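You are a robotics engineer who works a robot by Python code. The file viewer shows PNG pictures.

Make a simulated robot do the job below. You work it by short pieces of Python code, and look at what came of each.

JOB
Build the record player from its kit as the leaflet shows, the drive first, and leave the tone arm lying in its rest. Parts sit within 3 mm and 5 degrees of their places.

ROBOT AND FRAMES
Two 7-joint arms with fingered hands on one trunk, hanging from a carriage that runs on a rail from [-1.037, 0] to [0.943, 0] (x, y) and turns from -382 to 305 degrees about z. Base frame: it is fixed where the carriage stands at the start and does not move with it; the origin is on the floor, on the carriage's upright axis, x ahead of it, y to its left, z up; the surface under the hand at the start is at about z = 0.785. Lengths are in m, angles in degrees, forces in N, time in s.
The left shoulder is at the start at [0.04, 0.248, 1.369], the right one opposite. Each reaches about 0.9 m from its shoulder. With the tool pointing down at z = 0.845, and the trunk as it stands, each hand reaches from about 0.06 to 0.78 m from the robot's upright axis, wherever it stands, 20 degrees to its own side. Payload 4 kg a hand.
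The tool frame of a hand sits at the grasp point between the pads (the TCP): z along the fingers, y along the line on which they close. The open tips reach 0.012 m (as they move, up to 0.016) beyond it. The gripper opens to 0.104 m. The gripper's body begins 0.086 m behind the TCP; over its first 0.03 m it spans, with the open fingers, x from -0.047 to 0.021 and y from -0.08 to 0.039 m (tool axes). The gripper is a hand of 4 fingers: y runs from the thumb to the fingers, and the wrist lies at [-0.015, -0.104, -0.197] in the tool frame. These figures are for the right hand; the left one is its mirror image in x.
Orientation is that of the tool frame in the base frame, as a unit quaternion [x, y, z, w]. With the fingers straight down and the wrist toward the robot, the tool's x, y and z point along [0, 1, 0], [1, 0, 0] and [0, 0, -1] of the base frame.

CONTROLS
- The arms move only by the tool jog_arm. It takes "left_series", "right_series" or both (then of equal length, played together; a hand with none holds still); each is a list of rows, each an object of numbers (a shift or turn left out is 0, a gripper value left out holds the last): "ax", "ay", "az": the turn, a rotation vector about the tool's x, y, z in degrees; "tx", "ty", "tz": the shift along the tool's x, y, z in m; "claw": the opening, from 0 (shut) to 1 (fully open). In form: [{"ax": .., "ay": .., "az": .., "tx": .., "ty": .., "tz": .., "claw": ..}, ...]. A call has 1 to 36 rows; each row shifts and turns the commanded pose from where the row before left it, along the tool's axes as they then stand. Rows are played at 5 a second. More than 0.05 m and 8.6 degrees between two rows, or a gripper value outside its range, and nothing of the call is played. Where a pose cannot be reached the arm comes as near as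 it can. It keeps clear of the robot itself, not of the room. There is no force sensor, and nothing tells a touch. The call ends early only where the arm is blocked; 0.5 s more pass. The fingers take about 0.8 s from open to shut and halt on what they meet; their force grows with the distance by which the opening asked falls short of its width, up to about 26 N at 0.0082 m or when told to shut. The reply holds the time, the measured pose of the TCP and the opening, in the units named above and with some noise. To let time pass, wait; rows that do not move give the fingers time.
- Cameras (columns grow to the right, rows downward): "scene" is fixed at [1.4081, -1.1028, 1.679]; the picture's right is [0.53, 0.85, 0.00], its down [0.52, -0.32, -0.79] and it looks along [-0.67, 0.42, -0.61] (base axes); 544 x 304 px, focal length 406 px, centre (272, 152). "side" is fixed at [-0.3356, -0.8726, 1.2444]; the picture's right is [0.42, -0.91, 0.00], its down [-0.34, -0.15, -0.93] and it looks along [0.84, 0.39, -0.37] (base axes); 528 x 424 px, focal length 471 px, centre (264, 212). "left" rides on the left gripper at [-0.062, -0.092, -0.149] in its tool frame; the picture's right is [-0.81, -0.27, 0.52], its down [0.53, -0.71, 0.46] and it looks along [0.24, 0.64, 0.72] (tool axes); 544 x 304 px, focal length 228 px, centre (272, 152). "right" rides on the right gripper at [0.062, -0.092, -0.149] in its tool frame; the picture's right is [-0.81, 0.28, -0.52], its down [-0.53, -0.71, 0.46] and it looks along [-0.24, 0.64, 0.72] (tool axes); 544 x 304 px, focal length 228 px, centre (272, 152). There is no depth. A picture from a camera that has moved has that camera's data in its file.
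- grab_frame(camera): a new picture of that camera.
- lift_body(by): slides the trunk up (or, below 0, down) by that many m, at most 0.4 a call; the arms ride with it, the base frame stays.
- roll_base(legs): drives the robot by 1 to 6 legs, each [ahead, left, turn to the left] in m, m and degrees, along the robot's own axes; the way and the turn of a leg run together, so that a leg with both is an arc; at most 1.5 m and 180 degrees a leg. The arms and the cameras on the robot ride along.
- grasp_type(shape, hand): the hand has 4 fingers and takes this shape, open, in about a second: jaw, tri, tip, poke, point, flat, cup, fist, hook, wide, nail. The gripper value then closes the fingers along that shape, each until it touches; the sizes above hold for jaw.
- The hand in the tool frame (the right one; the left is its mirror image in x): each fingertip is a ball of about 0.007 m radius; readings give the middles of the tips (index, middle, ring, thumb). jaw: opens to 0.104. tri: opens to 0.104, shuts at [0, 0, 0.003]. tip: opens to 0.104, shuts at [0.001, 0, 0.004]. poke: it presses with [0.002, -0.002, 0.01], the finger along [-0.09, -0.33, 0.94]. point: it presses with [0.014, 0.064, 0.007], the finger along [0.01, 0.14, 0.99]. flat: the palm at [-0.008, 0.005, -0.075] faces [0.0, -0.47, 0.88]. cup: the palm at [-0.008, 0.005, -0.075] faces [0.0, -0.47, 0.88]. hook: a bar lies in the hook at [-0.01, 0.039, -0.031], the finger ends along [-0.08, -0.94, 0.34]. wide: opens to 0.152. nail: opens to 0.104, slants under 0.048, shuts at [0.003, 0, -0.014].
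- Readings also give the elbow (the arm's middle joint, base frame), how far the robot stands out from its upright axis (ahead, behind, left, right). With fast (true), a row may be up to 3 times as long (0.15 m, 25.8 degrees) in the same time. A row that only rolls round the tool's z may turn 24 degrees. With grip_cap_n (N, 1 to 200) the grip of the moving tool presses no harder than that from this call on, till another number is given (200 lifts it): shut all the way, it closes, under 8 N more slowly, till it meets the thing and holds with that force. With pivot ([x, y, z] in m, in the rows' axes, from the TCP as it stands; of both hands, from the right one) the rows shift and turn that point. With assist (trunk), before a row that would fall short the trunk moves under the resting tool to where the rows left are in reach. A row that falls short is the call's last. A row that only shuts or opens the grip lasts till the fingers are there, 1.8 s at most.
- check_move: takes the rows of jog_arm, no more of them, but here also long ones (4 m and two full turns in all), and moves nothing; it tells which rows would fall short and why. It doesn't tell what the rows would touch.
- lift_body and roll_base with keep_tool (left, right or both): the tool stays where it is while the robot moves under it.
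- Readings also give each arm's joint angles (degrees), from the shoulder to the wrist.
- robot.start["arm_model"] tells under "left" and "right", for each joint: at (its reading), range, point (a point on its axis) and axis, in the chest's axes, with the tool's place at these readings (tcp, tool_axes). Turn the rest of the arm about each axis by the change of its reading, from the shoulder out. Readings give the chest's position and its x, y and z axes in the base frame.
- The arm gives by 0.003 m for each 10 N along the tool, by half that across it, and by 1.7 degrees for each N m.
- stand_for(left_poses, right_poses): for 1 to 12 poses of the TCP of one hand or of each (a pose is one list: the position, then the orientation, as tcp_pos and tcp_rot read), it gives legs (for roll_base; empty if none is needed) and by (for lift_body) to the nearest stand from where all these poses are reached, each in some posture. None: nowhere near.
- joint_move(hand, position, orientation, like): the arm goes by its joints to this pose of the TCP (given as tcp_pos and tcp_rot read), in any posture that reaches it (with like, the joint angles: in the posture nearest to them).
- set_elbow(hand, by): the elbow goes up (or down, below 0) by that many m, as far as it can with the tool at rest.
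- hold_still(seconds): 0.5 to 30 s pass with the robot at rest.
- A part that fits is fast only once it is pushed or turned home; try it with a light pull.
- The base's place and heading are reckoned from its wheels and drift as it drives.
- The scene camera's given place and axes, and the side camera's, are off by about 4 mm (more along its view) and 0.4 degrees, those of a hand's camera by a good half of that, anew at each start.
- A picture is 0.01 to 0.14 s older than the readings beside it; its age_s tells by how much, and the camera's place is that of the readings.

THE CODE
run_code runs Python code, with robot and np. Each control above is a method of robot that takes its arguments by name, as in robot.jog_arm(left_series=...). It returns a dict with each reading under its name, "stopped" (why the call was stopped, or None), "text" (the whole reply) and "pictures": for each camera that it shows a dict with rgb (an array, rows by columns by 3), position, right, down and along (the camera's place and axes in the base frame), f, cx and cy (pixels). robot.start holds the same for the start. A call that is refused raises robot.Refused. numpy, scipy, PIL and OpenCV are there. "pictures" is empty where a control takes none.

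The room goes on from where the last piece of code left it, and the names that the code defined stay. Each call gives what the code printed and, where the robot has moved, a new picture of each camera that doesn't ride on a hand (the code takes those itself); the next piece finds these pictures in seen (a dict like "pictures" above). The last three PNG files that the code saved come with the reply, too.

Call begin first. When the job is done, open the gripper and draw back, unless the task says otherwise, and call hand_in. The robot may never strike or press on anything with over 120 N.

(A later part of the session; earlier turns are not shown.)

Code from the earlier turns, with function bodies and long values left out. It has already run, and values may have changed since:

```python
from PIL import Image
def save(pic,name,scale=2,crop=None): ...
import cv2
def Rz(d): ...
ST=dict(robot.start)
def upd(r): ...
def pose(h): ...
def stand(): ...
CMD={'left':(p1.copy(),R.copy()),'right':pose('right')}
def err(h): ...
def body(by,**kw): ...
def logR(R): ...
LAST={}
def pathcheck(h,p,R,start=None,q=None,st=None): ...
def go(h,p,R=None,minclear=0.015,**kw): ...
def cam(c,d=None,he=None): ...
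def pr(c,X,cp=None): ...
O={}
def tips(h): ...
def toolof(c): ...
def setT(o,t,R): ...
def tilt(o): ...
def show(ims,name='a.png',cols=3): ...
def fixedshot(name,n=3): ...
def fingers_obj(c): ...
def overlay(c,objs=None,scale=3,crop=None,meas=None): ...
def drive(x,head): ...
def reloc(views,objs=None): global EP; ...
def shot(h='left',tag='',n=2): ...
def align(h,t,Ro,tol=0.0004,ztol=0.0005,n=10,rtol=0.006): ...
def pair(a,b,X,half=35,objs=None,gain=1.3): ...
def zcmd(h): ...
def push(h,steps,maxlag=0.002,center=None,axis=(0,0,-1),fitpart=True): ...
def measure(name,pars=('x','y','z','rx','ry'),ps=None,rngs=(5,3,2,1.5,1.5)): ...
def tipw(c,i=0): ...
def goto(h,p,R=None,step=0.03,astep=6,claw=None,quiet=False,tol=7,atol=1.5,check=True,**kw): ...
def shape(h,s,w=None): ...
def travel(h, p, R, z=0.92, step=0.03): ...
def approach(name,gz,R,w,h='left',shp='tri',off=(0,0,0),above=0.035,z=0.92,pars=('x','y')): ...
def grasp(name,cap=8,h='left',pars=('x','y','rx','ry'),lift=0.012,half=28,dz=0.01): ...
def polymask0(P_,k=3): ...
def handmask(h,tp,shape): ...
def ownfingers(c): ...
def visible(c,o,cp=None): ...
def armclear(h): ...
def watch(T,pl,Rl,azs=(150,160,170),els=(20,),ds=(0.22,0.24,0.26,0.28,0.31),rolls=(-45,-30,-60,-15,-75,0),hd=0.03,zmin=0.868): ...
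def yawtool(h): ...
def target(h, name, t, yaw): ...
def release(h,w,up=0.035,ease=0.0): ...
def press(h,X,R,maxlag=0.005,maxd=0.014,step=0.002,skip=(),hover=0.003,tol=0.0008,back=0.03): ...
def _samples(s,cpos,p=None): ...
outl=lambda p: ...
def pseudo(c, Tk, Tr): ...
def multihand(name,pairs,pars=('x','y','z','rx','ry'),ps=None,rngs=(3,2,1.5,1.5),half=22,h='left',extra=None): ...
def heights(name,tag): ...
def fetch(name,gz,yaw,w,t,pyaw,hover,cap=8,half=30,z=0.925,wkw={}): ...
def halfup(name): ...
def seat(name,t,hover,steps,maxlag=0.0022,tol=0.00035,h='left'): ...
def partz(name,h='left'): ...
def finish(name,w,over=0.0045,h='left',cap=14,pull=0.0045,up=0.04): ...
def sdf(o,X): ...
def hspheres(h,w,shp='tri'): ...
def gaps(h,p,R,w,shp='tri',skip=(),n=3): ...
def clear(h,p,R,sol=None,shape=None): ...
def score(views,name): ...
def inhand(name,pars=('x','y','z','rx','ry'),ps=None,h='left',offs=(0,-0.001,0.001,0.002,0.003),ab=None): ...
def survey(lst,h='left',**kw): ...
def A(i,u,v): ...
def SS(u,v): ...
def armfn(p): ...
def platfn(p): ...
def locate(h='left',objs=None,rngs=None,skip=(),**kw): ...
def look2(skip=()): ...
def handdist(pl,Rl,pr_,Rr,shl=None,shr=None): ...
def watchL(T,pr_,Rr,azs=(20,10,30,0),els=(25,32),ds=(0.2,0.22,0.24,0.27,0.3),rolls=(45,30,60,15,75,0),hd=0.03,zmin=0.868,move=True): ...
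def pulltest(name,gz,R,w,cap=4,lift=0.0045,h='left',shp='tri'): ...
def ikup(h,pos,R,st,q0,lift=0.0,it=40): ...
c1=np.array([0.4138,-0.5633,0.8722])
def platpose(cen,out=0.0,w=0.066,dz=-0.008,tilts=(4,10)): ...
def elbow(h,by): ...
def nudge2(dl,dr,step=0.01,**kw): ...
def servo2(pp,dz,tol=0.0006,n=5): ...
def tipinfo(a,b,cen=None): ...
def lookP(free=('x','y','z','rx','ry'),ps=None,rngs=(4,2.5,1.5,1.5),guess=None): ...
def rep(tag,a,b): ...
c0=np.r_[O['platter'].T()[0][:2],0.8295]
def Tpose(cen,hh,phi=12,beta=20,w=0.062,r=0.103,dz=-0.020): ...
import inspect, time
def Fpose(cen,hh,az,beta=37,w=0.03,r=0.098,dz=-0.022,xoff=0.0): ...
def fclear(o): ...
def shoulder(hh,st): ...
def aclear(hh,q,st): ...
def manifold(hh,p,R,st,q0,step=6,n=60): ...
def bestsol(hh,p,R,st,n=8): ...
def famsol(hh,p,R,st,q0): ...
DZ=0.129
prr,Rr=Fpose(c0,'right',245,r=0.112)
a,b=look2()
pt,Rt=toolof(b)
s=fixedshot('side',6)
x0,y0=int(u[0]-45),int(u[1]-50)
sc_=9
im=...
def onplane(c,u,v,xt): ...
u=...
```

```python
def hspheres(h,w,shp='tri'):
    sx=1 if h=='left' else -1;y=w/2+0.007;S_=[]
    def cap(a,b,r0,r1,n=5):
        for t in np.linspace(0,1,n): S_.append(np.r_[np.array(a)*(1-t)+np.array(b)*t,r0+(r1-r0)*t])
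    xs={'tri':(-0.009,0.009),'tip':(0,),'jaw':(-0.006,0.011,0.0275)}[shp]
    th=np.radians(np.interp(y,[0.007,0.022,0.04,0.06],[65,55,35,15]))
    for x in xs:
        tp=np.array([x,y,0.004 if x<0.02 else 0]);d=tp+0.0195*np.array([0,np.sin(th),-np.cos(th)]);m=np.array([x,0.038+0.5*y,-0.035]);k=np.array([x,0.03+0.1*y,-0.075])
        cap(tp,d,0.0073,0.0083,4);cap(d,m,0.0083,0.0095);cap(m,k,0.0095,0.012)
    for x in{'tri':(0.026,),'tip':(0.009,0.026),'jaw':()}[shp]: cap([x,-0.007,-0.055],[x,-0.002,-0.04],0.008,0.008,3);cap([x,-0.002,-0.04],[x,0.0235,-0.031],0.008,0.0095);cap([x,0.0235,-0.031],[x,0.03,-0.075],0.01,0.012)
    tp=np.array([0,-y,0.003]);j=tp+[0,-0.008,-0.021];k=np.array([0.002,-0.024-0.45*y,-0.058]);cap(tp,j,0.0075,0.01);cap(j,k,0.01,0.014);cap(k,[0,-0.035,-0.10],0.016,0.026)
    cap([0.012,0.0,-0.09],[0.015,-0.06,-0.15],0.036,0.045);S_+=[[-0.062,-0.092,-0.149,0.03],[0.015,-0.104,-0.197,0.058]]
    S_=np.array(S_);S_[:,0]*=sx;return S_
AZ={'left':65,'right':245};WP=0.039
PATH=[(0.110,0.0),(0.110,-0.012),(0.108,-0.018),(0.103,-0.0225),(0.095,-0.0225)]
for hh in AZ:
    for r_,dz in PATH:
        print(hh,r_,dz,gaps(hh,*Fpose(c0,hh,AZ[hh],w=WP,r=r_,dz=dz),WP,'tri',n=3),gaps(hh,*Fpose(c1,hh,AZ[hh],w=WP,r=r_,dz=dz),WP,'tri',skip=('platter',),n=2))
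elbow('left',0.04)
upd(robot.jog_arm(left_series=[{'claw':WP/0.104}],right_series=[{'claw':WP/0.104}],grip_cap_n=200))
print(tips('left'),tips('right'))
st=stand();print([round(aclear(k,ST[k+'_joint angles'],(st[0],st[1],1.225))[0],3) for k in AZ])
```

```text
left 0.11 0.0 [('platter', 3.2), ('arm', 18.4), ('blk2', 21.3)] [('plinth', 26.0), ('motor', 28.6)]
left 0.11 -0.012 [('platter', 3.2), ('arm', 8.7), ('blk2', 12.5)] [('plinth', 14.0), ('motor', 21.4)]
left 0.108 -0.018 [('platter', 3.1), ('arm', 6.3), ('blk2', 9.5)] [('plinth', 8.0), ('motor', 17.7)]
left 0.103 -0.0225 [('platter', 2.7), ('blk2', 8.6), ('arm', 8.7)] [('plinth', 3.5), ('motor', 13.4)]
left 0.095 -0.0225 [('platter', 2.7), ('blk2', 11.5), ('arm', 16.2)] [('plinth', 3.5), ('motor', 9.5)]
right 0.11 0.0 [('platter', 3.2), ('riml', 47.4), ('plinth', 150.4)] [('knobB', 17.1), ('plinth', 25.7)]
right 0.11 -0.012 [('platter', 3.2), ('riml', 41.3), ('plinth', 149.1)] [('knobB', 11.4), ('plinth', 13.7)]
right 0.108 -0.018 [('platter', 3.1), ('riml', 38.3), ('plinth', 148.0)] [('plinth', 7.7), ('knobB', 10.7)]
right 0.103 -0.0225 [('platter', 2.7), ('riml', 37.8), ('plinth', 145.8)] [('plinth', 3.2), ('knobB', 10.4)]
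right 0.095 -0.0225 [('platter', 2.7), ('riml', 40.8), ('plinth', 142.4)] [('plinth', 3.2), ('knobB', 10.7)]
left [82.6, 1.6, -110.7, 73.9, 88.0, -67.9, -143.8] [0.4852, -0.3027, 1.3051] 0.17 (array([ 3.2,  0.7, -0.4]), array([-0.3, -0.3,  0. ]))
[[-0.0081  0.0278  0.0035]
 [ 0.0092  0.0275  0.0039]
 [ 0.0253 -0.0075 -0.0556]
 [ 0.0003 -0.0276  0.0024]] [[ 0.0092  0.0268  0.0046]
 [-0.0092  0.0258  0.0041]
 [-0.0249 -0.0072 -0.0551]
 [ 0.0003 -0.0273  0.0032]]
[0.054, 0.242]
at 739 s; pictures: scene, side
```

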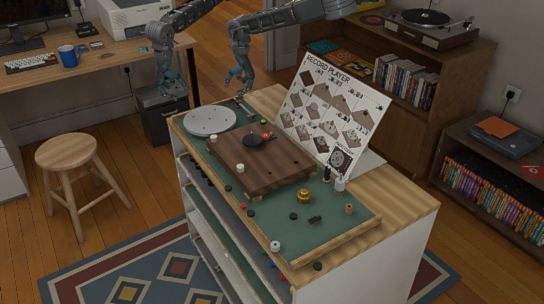

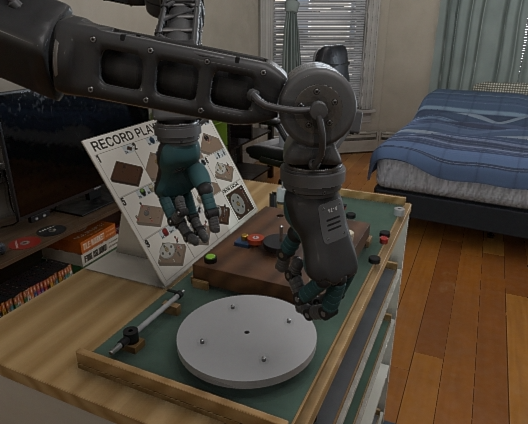

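```python
body(-0.09)
ROBJ=['plinth','sub','platter','knobB','knobA','lamp','arm','blk2']
def FP(cen,r_,dz,w=WP): return {hh:Fpose(cen,hh,AZ[hh],w=w,r=r_,dz=dz) for hh in AZ}
def ftips(a,b,cen=None):
    cen=O['platter'].T()[0] if cen is None else cen;out=[]
    for c in(a,b):
        out.append(' '.join('%s(r%.1f z%.1f)'%(n_,np.hypot(*(tipw(c,i)-cen)[:2])*1000,(tipw(c,i)-cen)[2]*1000) for n_,i in(('I',0),('M',1),('T',3))))
    print('  L',out[0],'\n  R',out[1])
a,b=look2();ftips(a,b);print(a['fit'],b['fit'],np.round(a['cov']*1000,2),np.round(b['cov']*1000,2))
a,b=servo2(FP(c0,0.1105,0.015),0);ftips(a,b)
for hh,c in(('left',a),('right',b)): print(np.degrees(logR(FP(c0,0.11,0)[hh][1]@toolof(c)[1].T)),armclear(hh),ST[hh+'_joint angles'])
show([overlay(a,None,1.6),overlay(b,None,1.6)],'a.png',1)
```

```text
L I(r116.9 z15.4) M(r116.1 z15.2) T(r73.0 z49.8) 
  R I(r113.9 z12.4) M(r113.0 z13.3) T(r70.9 z46.0)
{'plinth': (0.19, 23), 'knobB': (0.17, 20), 'sub': (0.39, 33), 'platter': (0.26, 94), 'arm': (0.6, 18), 'lamp': (0.34, 40)} {'plinth': (0.82, 5), 'platter': (0.36, 60), 'knobB': (0.4, 7)} [0.16 0.18 0.09 0.82 0.7  0.27] [0.27 0.23 0.18 1.08 0.98 0.86]
servo2 5 [array([0.1, 0.4, 0.2]), array([-0.5,  0.4,  0.5])]
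  L I(r111.7 z14.3) M(r111.3 z14.2) T(r67.9 z48.7) 
  R I(r110.9 z13.9) M(r110.4 z14.8) T(r68.1 z47.5)
[0.2119 0.1034 0.008 ] 0.089 [81.8, 0.5, -110.0, 71.9, 87.8, -68.4, -144.8]
[ 0.1368  0.2358 -0.1934] 0.262 [66.7, 11.1, -58.5, 26.5, 56.6, -80.5, 49.5]
at 743 s; pictures: scene, side, a.png
```

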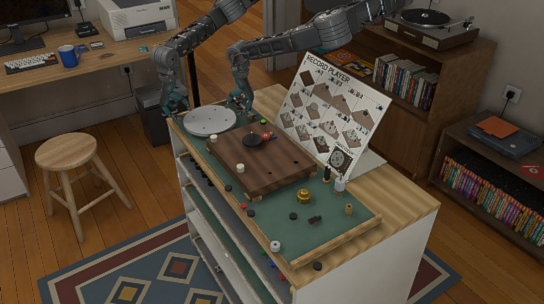

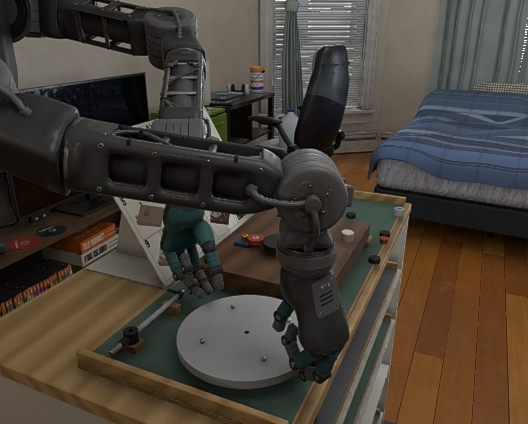

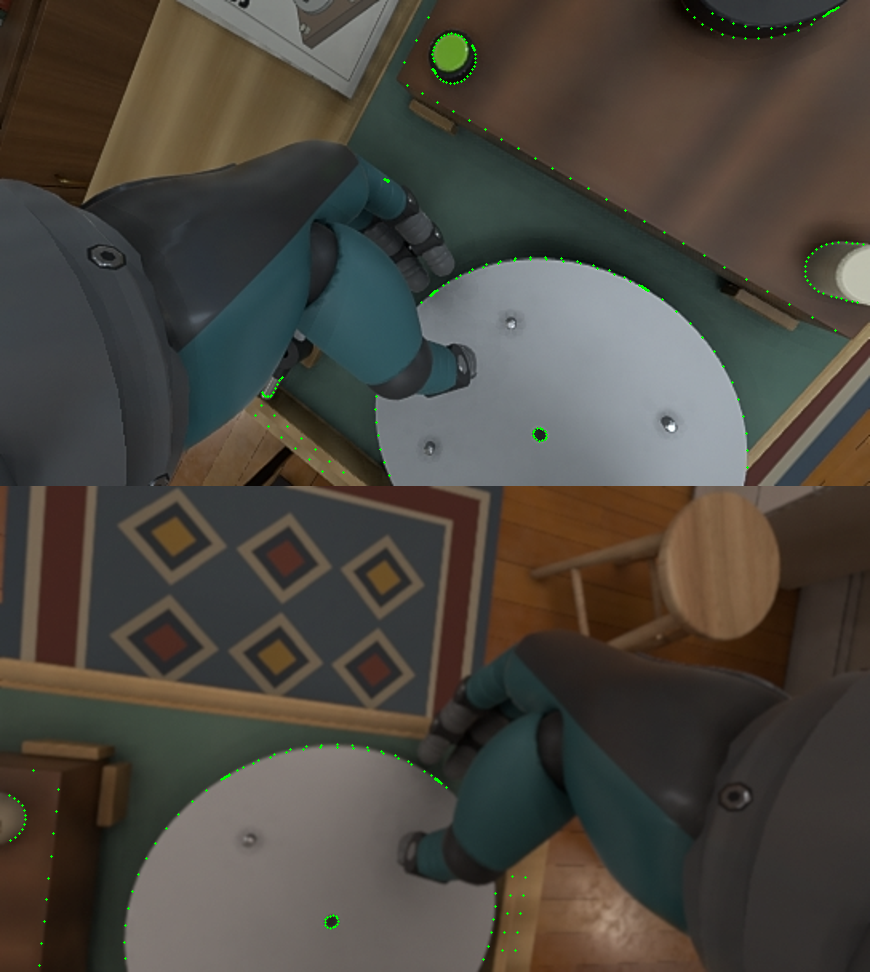

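```python
body(-0.022)
a,b=look2();ftips(a,b)
a,b=servo2(FP(c0,0.110,-0.012),0,tol=0.001,n=2);ftips(a,b)
a,b=servo2(FP(c0,0.108,-0.018),0,tol=0.001,n=2);ftips(a,b)
s=fixedshot('side')
show([overlay(a,None,1.6),overlay(b,None,1.6)],'a.png',1);save(s,'b.png',4,crop=(130,230,390,410))
```

```text
L I(r111.0 z-7.4) M(r110.6 z-7.6) T(r67.2 z26.9) 
  R I(r111.5 z-7.3) M(r111.0 z-6.4) T(r68.7 z26.3)
servo2 2 [array([-0. ,  0.4, -0.3]), array([-0.7,  0.5, -0.8])]
  L I(r111.3 z-12.1) M(r110.8 z-12.3) T(r67.5 z22.2) 
  R I(r110.4 z-11.8) M(r109.9 z-10.9) T(r67.7 z21.9)
servo2 2 [array([ 0. , -0.4, -0.7]), array([ 0.5,  0.3, -1.1])]
  L I(r109.9 z-17.7) M(r109.5 z-17.9) T(r66.2 z16.7) 
  R I(r108.7 z-17.5) M(r108.3 z-16.6) T(r65.9 z16.0)
at 746 s; pictures: scene, side, a.png, b.png
```

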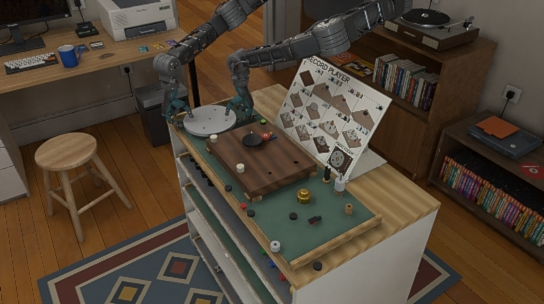

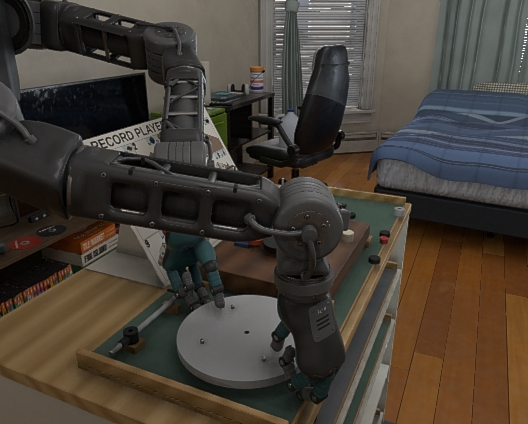

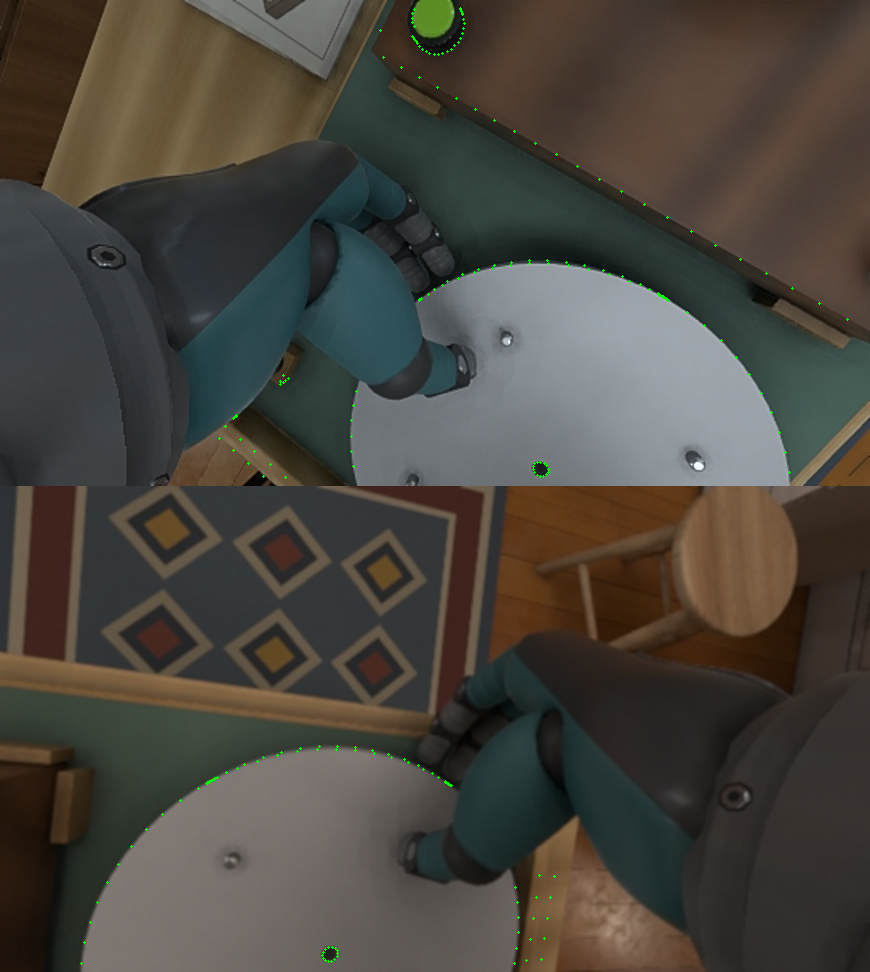

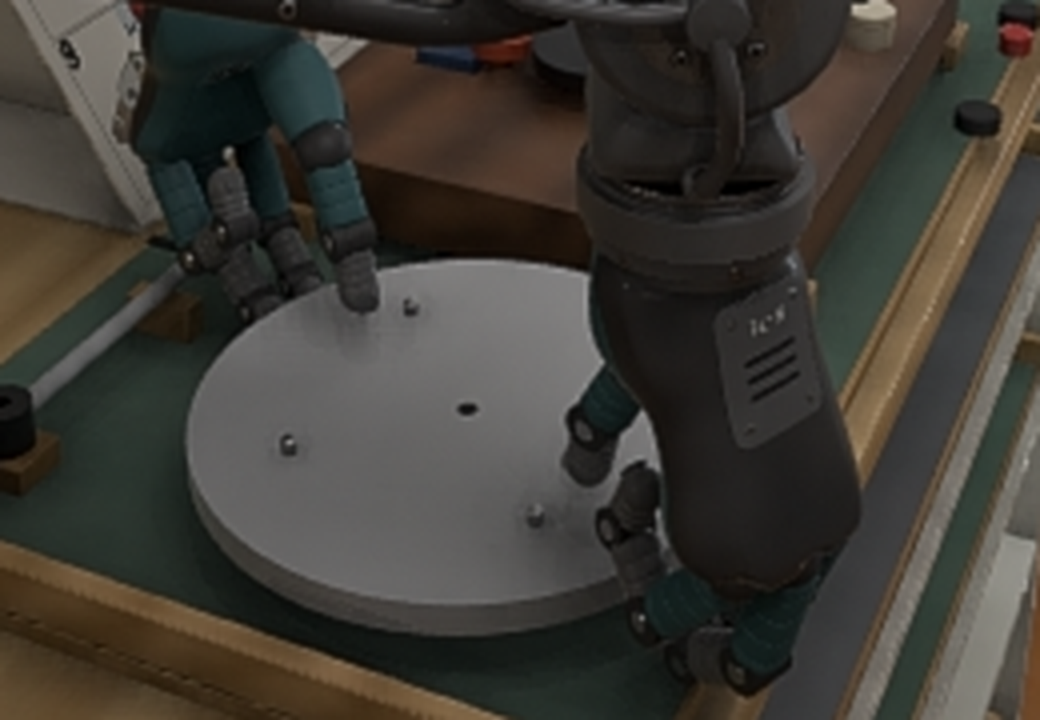

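```python
def stepto(pp,a,b,k=1.0):
    nudge2(*[(pp[hh][0]-toolof(c)[0])*k for hh,c in(('left',a),('right',b))],step=0.005);return look2()
a,b=stepto(FP(c0,0.104,-0.0225),a,b);ftips(a,b)
a,b=stepto(FP(c0,0.099,-0.0228),a,b);ftips(a,b)
a,b=stepto(FP(c0,0.0945,-0.0228),a,b);ftips(a,b)
print(tips('left'),tips('right'),err('left'),err('right'))
s=fixedshot('side')
show([overlay(a,None,1.6),overlay(b,None,1.6)],'a.png',1);save(s,'b.png',4,crop=(130,230,390,410))
```

```text
L I(r106.1 z-22.4) M(r105.7 z-22.6) T(r62.3 z11.9) 
  R I(r103.0 z-23.7) M(r102.5 z-22.8) T(r60.2 z9.9)
  L I(r100.9 z-25.2) M(r100.5 z-25.4) T(r57.1 z9.1) 
  R I(r99.8 z-23.5) M(r99.5 z-22.6) T(r57.1 z10.2)
  L I(r96.1 z-23.2) M(r95.8 z-23.4) T(r52.3 z11.1) 
  R I(r94.3 z-22.9) M(r93.9 z-21.9) T(r51.5 z10.8)
[[-0.0081  0.0278  0.0035]
 [ 0.0092  0.0275  0.0039]
 [ 0.0253 -0.0075 -0.0556]
 [ 0.0003 -0.0276  0.0024]] [[ 0.0092  0.0268  0.0046]
 [-0.0092  0.0258  0.0041]
 [-0.0249 -0.0072 -0.0551]
 [ 0.0003 -0.0273  0.0032]] (array([ 3.2, -1.1,  0.8]), array([-0.2, -0.1, -0.2])) (array([ 0.5,  2.6, -1.8]), array([-0. , -0.2,  0.1]))
at 749 s; pictures: scene, side, a.png, b.png
```

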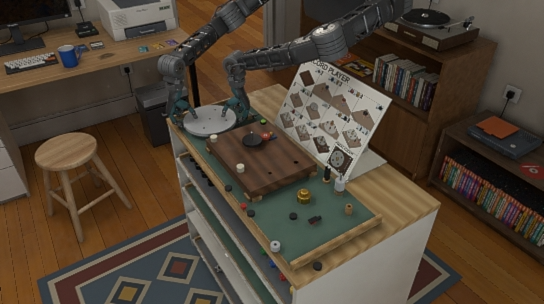

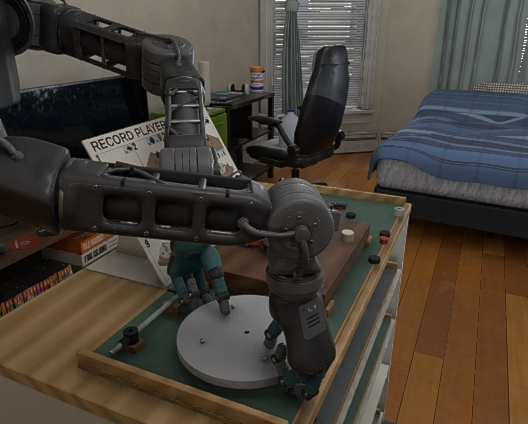

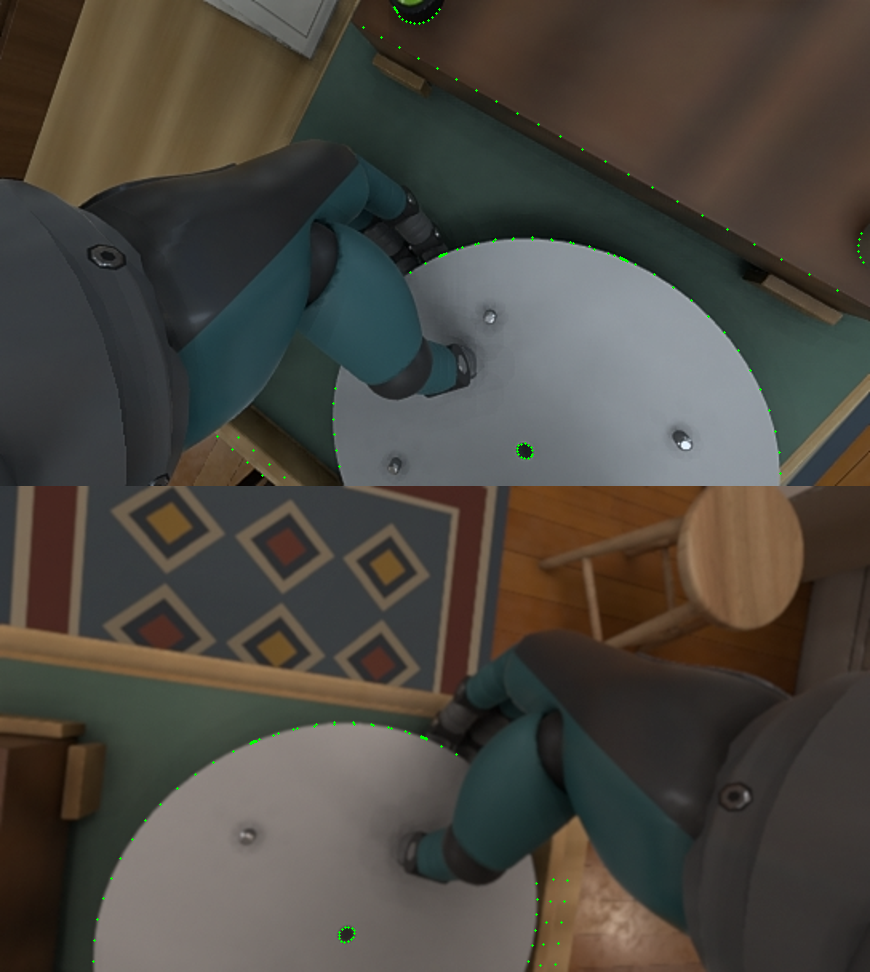

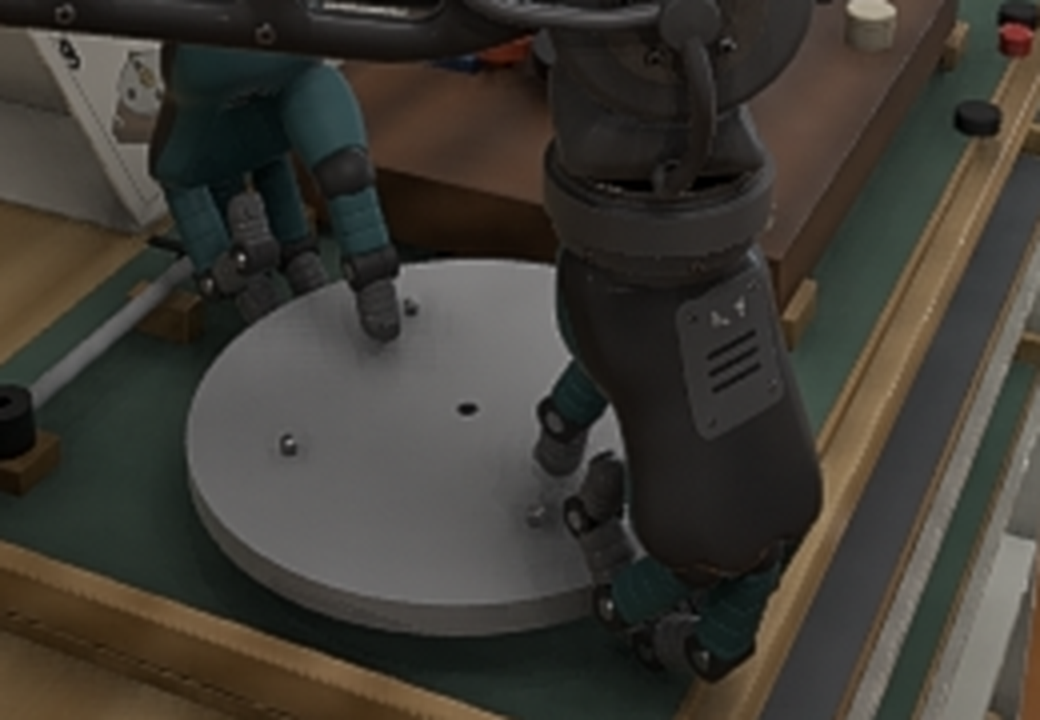

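```python
upd(robot.jog_arm(left_series=[{'claw':0.022/0.104},{},{}],right_series=[{'claw':0.022/0.104},{},{}],grip_cap_n=14))
print(tips('left'),tips('right'),ST['left_width'],ST['right_width'],err('left'),err('right'))
a,b=lookP();print(np.round(O['platter'].T()[0]*1000,1),tilt('platter'),LAST['fitP']);ftips(a,b)
s=fixedshot('side')
show([overlay(a,None,1.6),overlay(b,None,1.6)],'a.png',1);save(s,'b.png',4,crop=(130,230,390,410))
```

```text
[[-0.0079  0.0208  0.0038]
 [ 0.0087  0.019   0.0034]
 [ 0.0253 -0.0058 -0.0635]
 [ 0.0001 -0.0168  0.0016]] [[ 0.0089  0.0224  0.0044]
 [-0.0094  0.018   0.0037]
 [-0.0249 -0.0055 -0.0627]
 [-0.0003 -0.0167  0.0021]] 0.0265 0.026 (array([ 3.6, -1.3,  0.9]), array([-0.8,  0.1,  0.1])) (array([ 0.1,  3. , -2.2]), array([ 0.6, -0.3,  0.1]))
[ 171.6 -612.3  829.8] [0.2 0. ] {'plinth': (0.11, 20), 'platter': (0.26, 114), 'knobB': (0.26, 3), 'lamp': (0.2, 15)}
  L I(r90.2 z-19.4) M(r89.0 z-18.1) T(r61.4 z5.3) 
  R I(r90.5 z-20.5) M(r87.7 z-17.3) T(r60.7 z5.2)
at 751 s; pictures: scene, side, a.png, b.png
```

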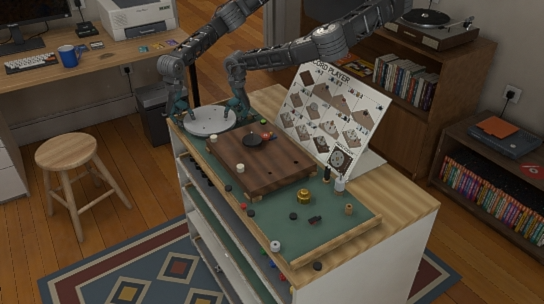

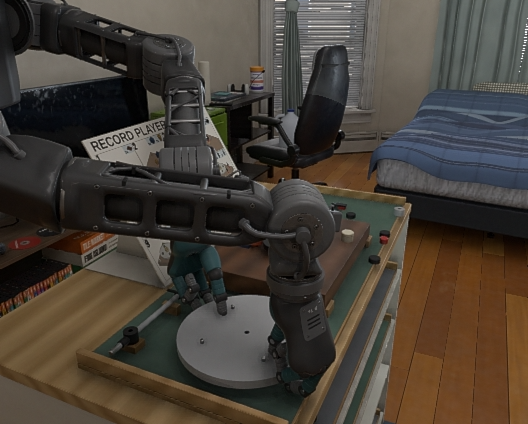

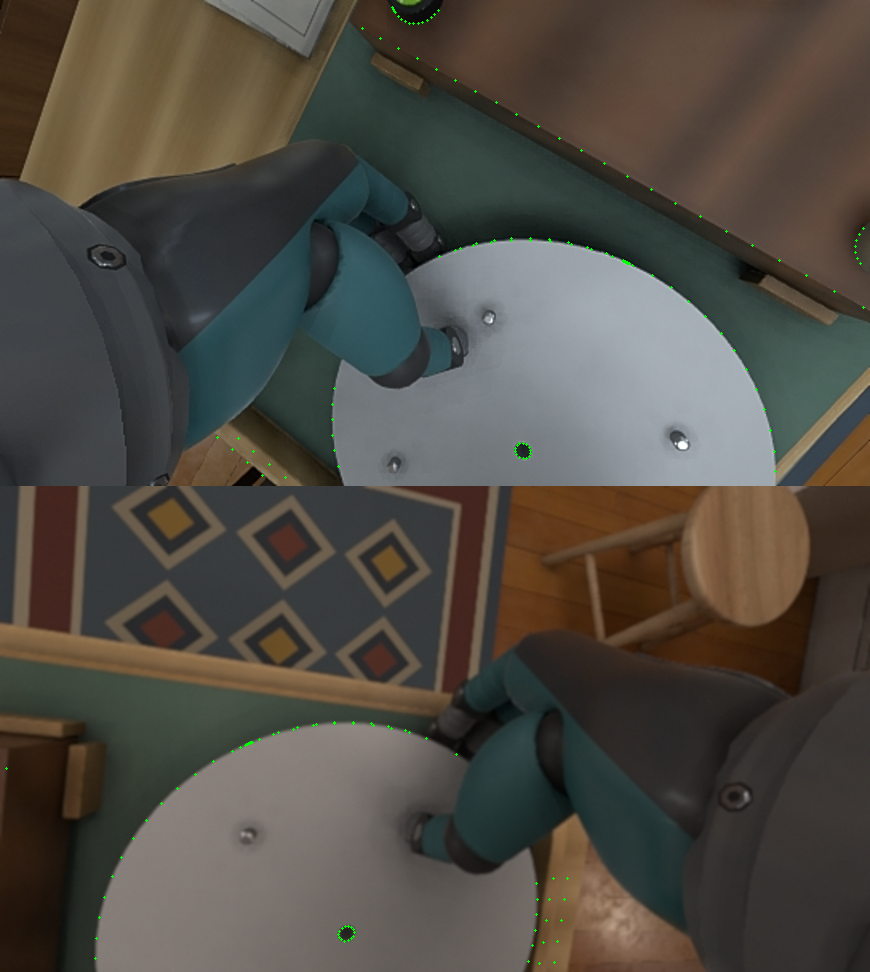

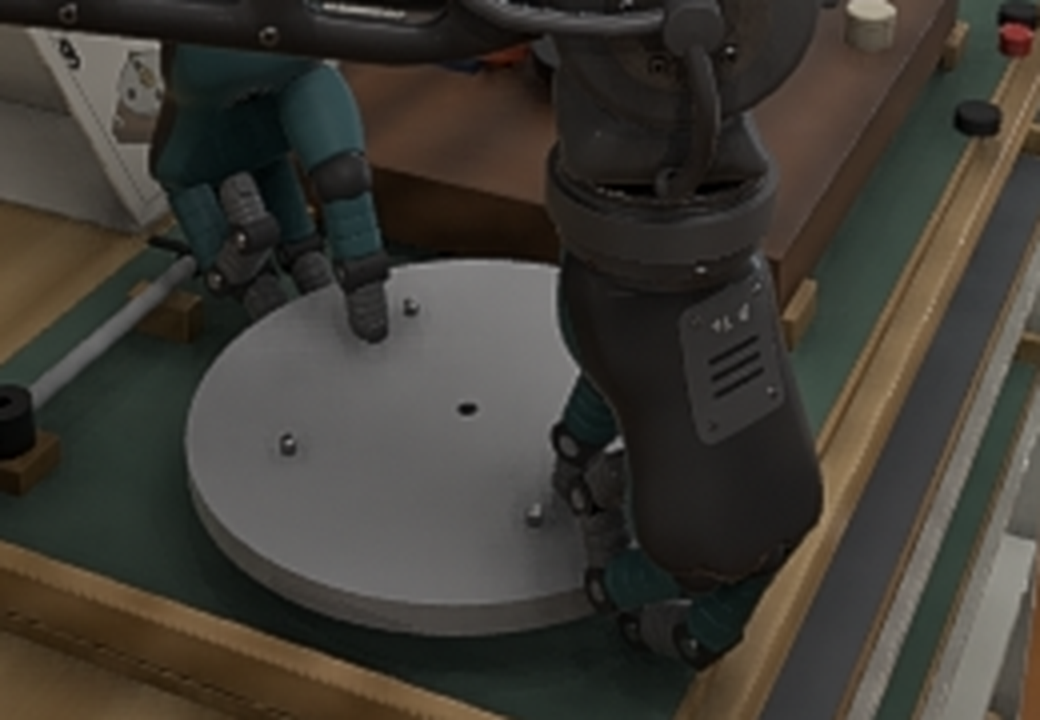

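```python
def LP(dz=None,**kw):
    g=None if dz is None else O['platter'].T()[0]+np.array(dz if np.ndim(dz) else [0,0,dz])
    a,b=lookP(guess=g,**kw);print('platter',np.round(O['platter'].T()[0]*1000,1),tilt('platter'),LAST['fitP']);ftips(a,b);print('  hands',np.round(toolof(a)[0]*1000,1),np.round(toolof(b)[0]*1000,1),ST['left_width'],ST['right_width']);return a,b
print(np.round(toolof(a)[0]*1000,1),np.round(toolof(b)[0]*1000,1))
body(0.004);a,b=LP(0.002)
body(0.004);a,b=LP(0.003)
print(tips('left'),tips('right'),err('left'),err('right'))
s=fixedshot('side')
show([overlay(a,None,1.6),overlay(b,None,1.6)],'a.png',1);save(s,'b.png',4,crop=(130,230,390,410))
```

```text
[ 204.2 -543.9  826. ] [ 139.3 -680.1  826.4]
platter [ 171.4 -610.8  831.2] [-1.4  1.3] {'plinth': (0.16, 21), 'platter': (0.32, 117), 'knobB': (0.13, 3), 'lamp': (0.17, 18)}
  L I(r90.7 z-19.5) M(r88.4 z-17.8) T(r62.1 z4.3) 
  R I(r90.0 z-19.2) M(r87.6 z-16.8) T(r61.8 z6.3)
  hands [ 204.3 -543.2  827.7] [ 139.9 -678.9  828.4] 0.0266 0.0259
platter [ 171.8 -610.7  835.8] [-1.7  1.2] {'plinth': (0.19, 26), 'platter': (0.33, 116), 'knobB': (0.1, 6), 'lamp': (0.19, 19)}
  L I(r90.6 z-20.2) M(r89.3 z-18.8) T(r62.4 z4.5) 
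  R I(r90.4 z-18.2) M(r87.1 z-16.9) T(r61.9 z6.7)
  hands [ 204.4 -542.7  832.5] [ 140.  -678.8  833.3] 0.0248 0.0263
[[-0.0086  0.022   0.0043]
 [ 0.0088  0.0202  0.004 ]
 [ 0.0251 -0.0041 -0.0652]
 [-0.0002 -0.0151  0.0018]] [[ 0.009   0.0213  0.0034]
 [-0.0084  0.0179  0.0043]
 [-0.0248 -0.0031 -0.0651]
 [ 0.     -0.0161  0.0009]] (array([ 2.4, -0.1, -0.9]), array([-0.6,  0. , -0.1])) (array([ 1.2,  4.9, -4.5]), array([ 0.7, -0.4,  0.2]))
at 752 s; pictures: scene, side, a.png, b.png
```

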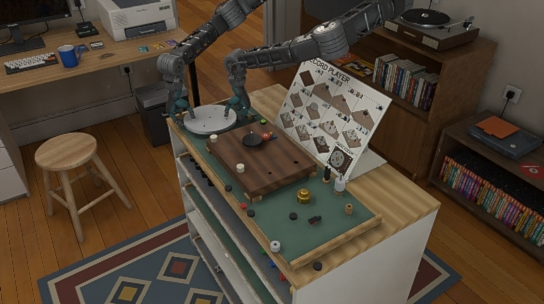

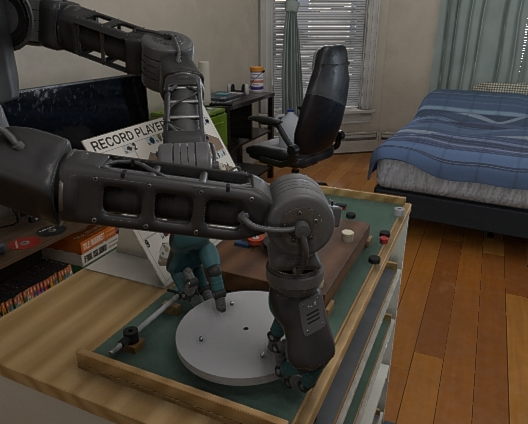

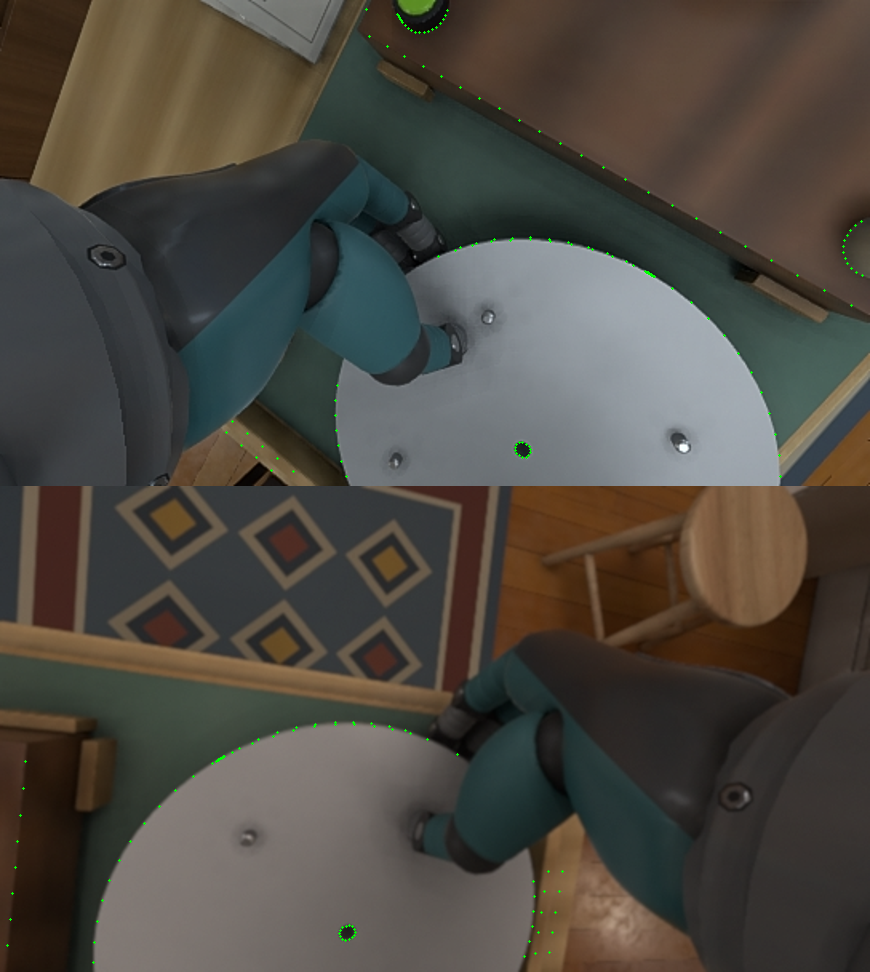

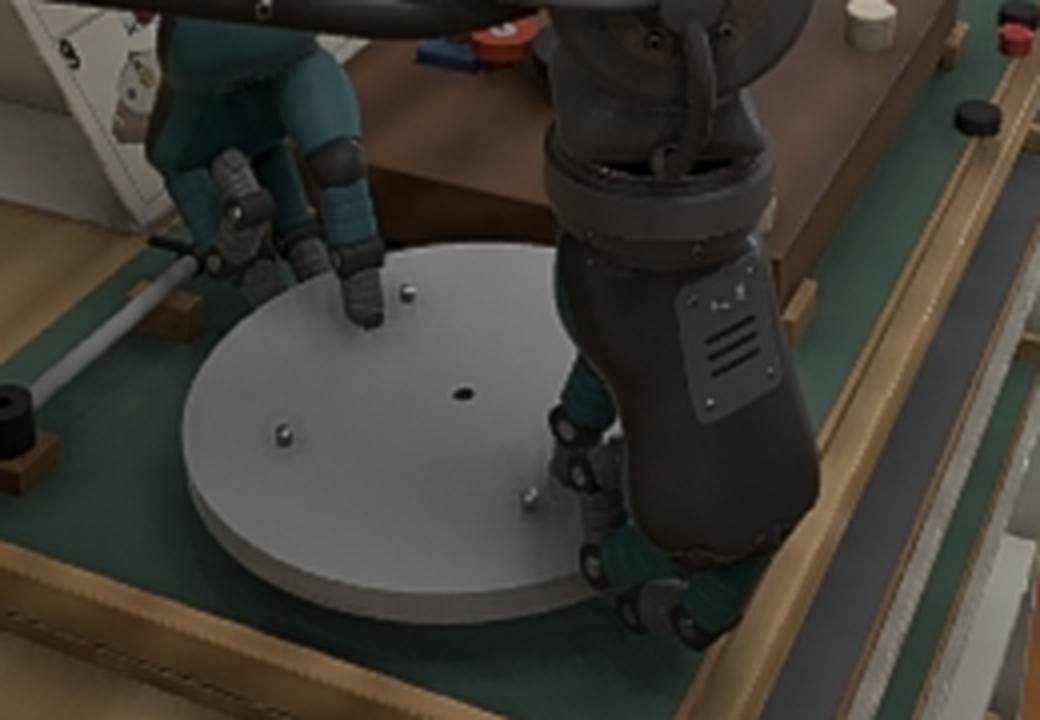

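```python
upd(robot.hold_still(seconds=3));a,b=LP()
body(0.008);a,b=LP(0.008)
upd(robot.hold_still(seconds=3));a,b=LP()
print(tips('left'),tips('right'),err('left'),err('right'))
```

```text
platter [ 171.7 -610.9  836.4] [-1.7  1.1] {'plinth': (0.17, 26), 'platter': (0.32, 115), 'knobB': (0.15, 6), 'lamp': (0.22, 19)}
  L I(r90.5 z-20.3) M(r88.8 z-17.5) T(r62.2 z4.4) 
  R I(r90.4 z-18.2) M(r87.2 z-16.8) T(r61.9 z6.7)
  hands [ 204.1 -543.   833. ] [ 139.8 -679.   833.9] 0.0259 0.0263
platter [ 171.4 -610.7  843.7] [-1.6  1.1] {'plinth': (0.19, 27), 'platter': (0.34, 117), 'knobB': (0.11, 10), 'lamp': (0.24, 23)}
  L I(r90.5 z-20.4) M(r88.9 z-17.6) T(r62.3 z4.3) 
  R I(r90.6 z-19.1) M(r87.9 z-16.1) T(r62.3 z5.9)
  hands [ 203.8 -542.7  840.2] [ 139.4 -679.1  841.3] 0.0259 0.0255
platter [ 171.3 -610.7  843.9] [-1.2  1. ] {'plinth': (0.18, 27), 'platter': (0.3, 116), 'knobB': (0.18, 12), 'lamp': (0.28, 23)}
  L I(r90.5 z-20.4) M(r88.3 z-18.2) T(r62.3 z4.4) 
  R I(r91.7 z-19.2) M(r88.2 z-15.9) T(r62.6 z6.0)
  hands [ 203.7 -542.7  840.4] [ 139.3 -679.4  841.6] 0.026 0.0244
[[-0.0086  0.022   0.0043]
 [ 0.009   0.0189  0.0039]
 [ 0.0251 -0.0041 -0.0652]
 [-0.0002 -0.0151  0.0018]] [[ 0.0092  0.0226  0.0039]
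 [-0.0094  0.0177  0.0035]
 [-0.0248 -0.0031 -0.0651]
 [ 0.0002 -0.0155  0.0015]] (array([ 2.3,  1.5, -1. ]), array([-0.9,  0.1, -0.2])) (array([ 0.5,  5.3, -4. ]), array([ 0.5, -0.5,  0.2]))
at 759 s; pictures: scene, side
```

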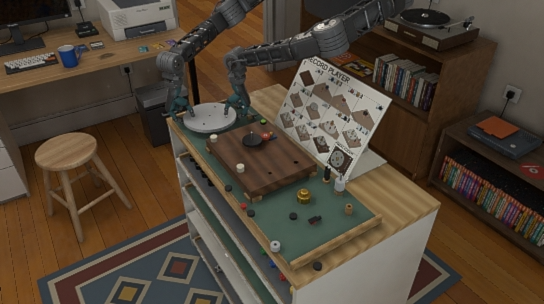

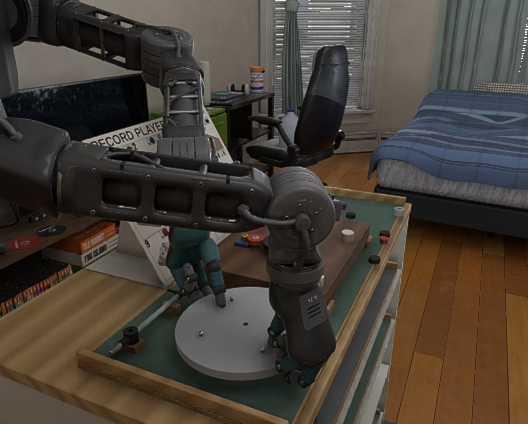

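```python
body(0.038);a,b=LP(0.038)
body(0.038);a,b=LP(0.038)
dy=c1[1]-O['platter'].T()[0][1]
for hh in AZ: print(pathcheck(hh,CMD[hh][0]+[0,dy,0],CMD[hh][1]))
nudge2([0,dy/2,0],[0,dy/2,0],step=0.006);a,b=LP([0,dy/2,0])
nudge2([0,dy/2,0],[0,dy/2,0],step=0.006);a,b=LP([0,dy/2,0])
print(tips('left'),tips('right'),err('left'),err('right'),stand())
st=stand();print([[round(aclear(k,ST[k+'_joint angles'],(st[0]+d,st[1],st[2]+z))[0],3) for k in AZ] for d,z in((0,0),(0.12,0),(0.2425,0),(0.2425,-0.05))])
show([overlay(a,None,1.6),overlay(b,None,1.6)],'a.png',1)
```

```text
platter [ 171.3 -610.   881.5] [-0.9  1.1] {'plinth': (0.29, 33), 'sub': (0.61, 16), 'platter': (0.3, 116), 'knobB': (0.25, 57), 'lamp': (0.24, 43), 'arm': (0.58, 17)}
  L I(r90.6 z-20.2) M(r88.4 z-18.0) T(r62.4 z4.5) 
  R I(r91.6 z-19.5) M(r88.1 z-16.2) T(r62.6 z5.7)
  hands [ 203.4 -541.7  878.1] [ 139.1 -678.5  878.8] 0.026 0.0251
platter [ 171.  -610.3  918.7] [-1.1  1. ] {'plinth': (0.26, 34), 'sub': (0.44, 40), 'platter': (0.31, 117), 'knobB': (0.25, 64), 'lamp': (0.22, 43), 'arm': (0.62, 35)}
  L I(r90.6 z-18.9) M(r89.2 z-17.2) T(r62.7 z4.5) 
  R I(r91.6 z-19.4) M(r88.2 z-16.1) T(r62.6 z5.8)
  hands [ 203.7 -542.1  915.3] [ 138.4 -678.7  916.2] 0.0262 0.0251
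(0.102, 0.892, 24.7, array([  72.,    4., -100.,   78.,   74.,  -76., -141.]))
(0.292, 0.896, 32.1, array([ 61.,  26., -69.,  58.,  64., -83.,  67.]))
platter [ 170.5 -587.6  920.7] [-1.1  1. ] {'plinth': (0.29, 34), 'sub': (0.43, 41), 'platter': (0.32, 117), 'knobB': (0.26, 63), 'lamp': (0.22, 44), 'arm': (0.58, 48)}
  L I(r90.7 z-19.3) M(r89.3 z-17.5) T(r62.8 z4.2) 
  R I(r91.5 z-19.2) M(r88.1 z-16.0) T(r62.4 z5.9)
  hands [ 203.2 -519.2  917. ] [ 138.1 -655.9  918.3] 0.0259 0.0251
platter [ 171.3 -564.   920.3] [-1.   1.2] {'plinth': (0.26, 44), 'sub': (0.47, 54), 'platter': (0.33, 116), 'knobB': (0.33, 50), 'lamp': (0.35, 44), 'arm': (0.57, 54), 'blk2': (0.5, 7)}
  L I(r90.6 z-19.5) M(r89.2 z-17.8) T(r62.7 z4.0) 
  R I(r91.5 z-18.9) M(r88.0 z-15.6) T(r62.4 z6.2)
  hands [ 203.9 -495.7  916.4] [ 138.8 -632.2  918.3] 0.0262 0.0252
[[-0.008   0.021   0.0034]
 [ 0.0082  0.0189  0.0028]
 [ 0.0251 -0.0041 -0.0652]
 [-0.0002 -0.0151  0.0018]] [[ 0.0092  0.0226  0.0039]
 [-0.0094  0.0177  0.0035]
 [-0.0248 -0.0031 -0.0651]
 [ 0.0002 -0.0155  0.0015]] (array([ 1.4,  0.8, -0.5]), array([-1. ,  0.2, -0.1])) (array([ 1.2,  4. , -3. ]), array([ 0.4, -0.4,  0.3])) (0.1819, np.float64(-77.06722613859829), 1.341)
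[[0.124, 0.318], [0.126, 0.225], [0.128, 0.141], [0.086, 0.104]]
at 764 s; pictures: scene, side, a.png
```

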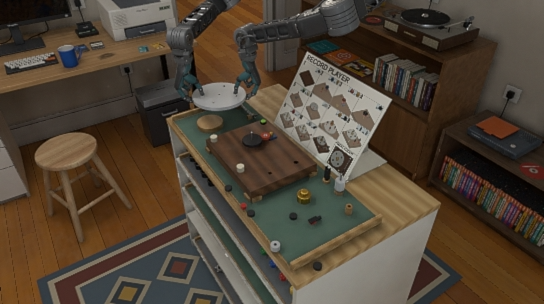

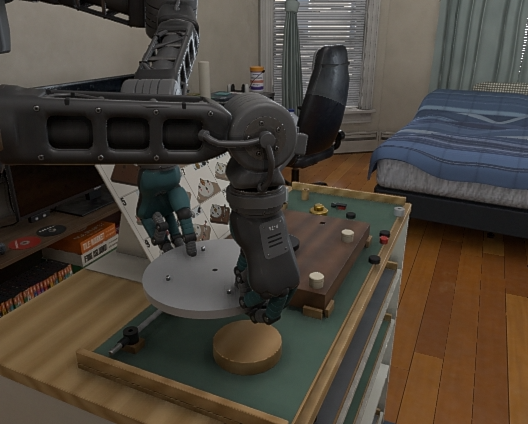

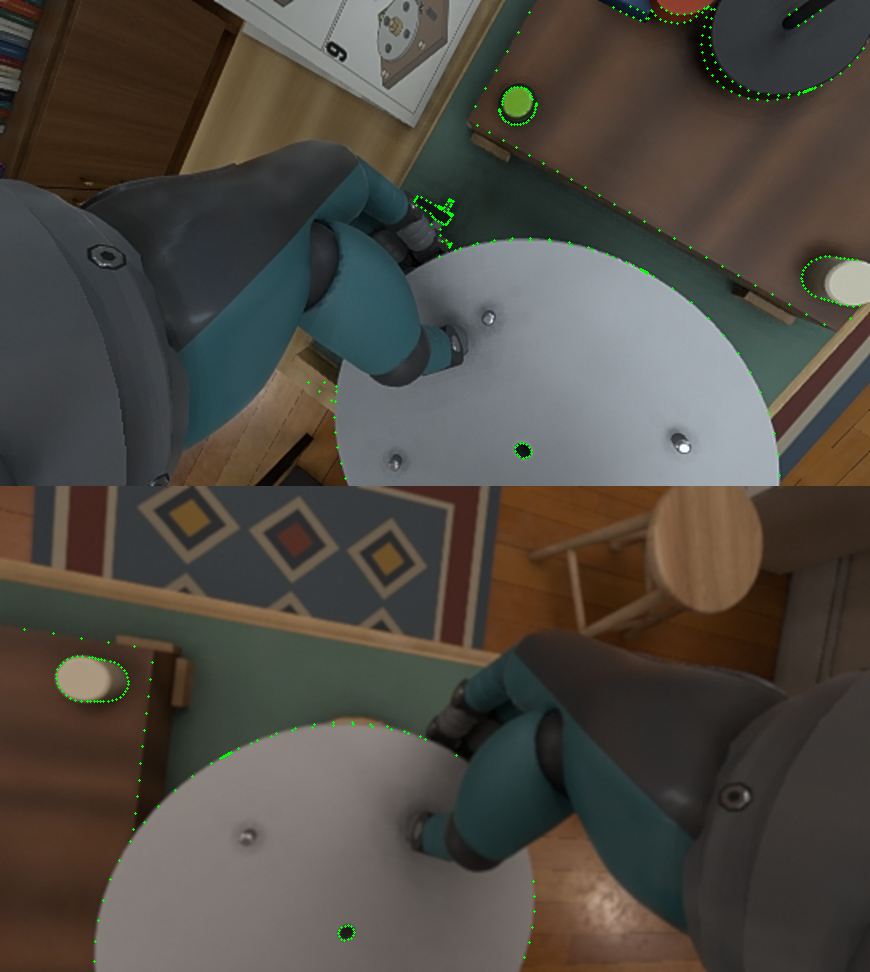

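```python
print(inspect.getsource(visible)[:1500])
def drivex(dx):
    st=stand();th=np.radians(st[1]);keep={k:(CMD[k][0].copy(),CMD[k][1].copy()) for k in CMD}
    upd(robot.roll_base(legs=[[float(dx*np.cos(th)),float(-dx*np.sin(th)),0]]));s2=stand();Rr_=Rz(s2[1]-st[1])
    for k in CMD: CMD[k]=(Rr_@(keep[k][0]-[st[0],0,0])+[s2[0],0,0],Rr_@keep[k][1])
    print('stand',s2);return s2[0]-st[0]
d=drivex(0.10)
setT(O['platter'],O['platter'].T()[0]+[d,0,0],O['platter'].T()[1])
a=shot('left');b=shot('right');fingers_obj(a);fingers_obj(b)
reloc([a,b],objs=['plinth','sub','knobA','knobB','lamp','motor','idler'])
a,b=LP()
print(tips('left'),tips('right'),err('left'),err('right'))
show([overlay(a,None,1.6),overlay(b,None,1.6)],'a.png',1)
```

```text
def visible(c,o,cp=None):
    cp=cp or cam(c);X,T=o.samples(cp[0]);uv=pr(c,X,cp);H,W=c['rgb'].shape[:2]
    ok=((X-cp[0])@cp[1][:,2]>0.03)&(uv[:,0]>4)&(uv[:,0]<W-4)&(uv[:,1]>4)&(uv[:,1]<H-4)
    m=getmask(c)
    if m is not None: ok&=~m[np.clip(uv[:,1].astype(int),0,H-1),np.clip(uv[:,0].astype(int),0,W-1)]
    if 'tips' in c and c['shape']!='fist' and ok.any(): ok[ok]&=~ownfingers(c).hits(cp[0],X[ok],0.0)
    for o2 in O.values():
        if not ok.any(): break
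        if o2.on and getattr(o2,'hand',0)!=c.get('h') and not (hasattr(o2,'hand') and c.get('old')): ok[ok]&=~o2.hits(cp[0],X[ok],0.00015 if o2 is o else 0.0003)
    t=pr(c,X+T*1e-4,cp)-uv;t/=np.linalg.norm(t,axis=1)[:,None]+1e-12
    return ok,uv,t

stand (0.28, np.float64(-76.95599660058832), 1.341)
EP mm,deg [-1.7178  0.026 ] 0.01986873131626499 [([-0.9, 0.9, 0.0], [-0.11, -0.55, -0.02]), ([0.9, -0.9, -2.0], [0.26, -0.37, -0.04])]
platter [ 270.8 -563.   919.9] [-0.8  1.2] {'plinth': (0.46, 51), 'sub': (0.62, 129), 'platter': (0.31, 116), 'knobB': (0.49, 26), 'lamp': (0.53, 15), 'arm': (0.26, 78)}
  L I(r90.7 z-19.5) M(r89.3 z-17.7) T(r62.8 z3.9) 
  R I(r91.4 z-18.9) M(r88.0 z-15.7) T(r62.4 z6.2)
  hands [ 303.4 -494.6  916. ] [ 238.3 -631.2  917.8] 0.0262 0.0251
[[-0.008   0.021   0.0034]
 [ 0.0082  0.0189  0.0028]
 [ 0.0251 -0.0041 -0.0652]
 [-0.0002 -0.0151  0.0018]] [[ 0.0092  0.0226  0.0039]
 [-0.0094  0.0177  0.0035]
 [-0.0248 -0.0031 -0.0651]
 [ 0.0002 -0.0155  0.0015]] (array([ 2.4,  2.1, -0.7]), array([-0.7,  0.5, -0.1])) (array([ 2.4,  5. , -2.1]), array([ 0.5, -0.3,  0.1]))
at 765 s; pictures: scene, side, a.png
```

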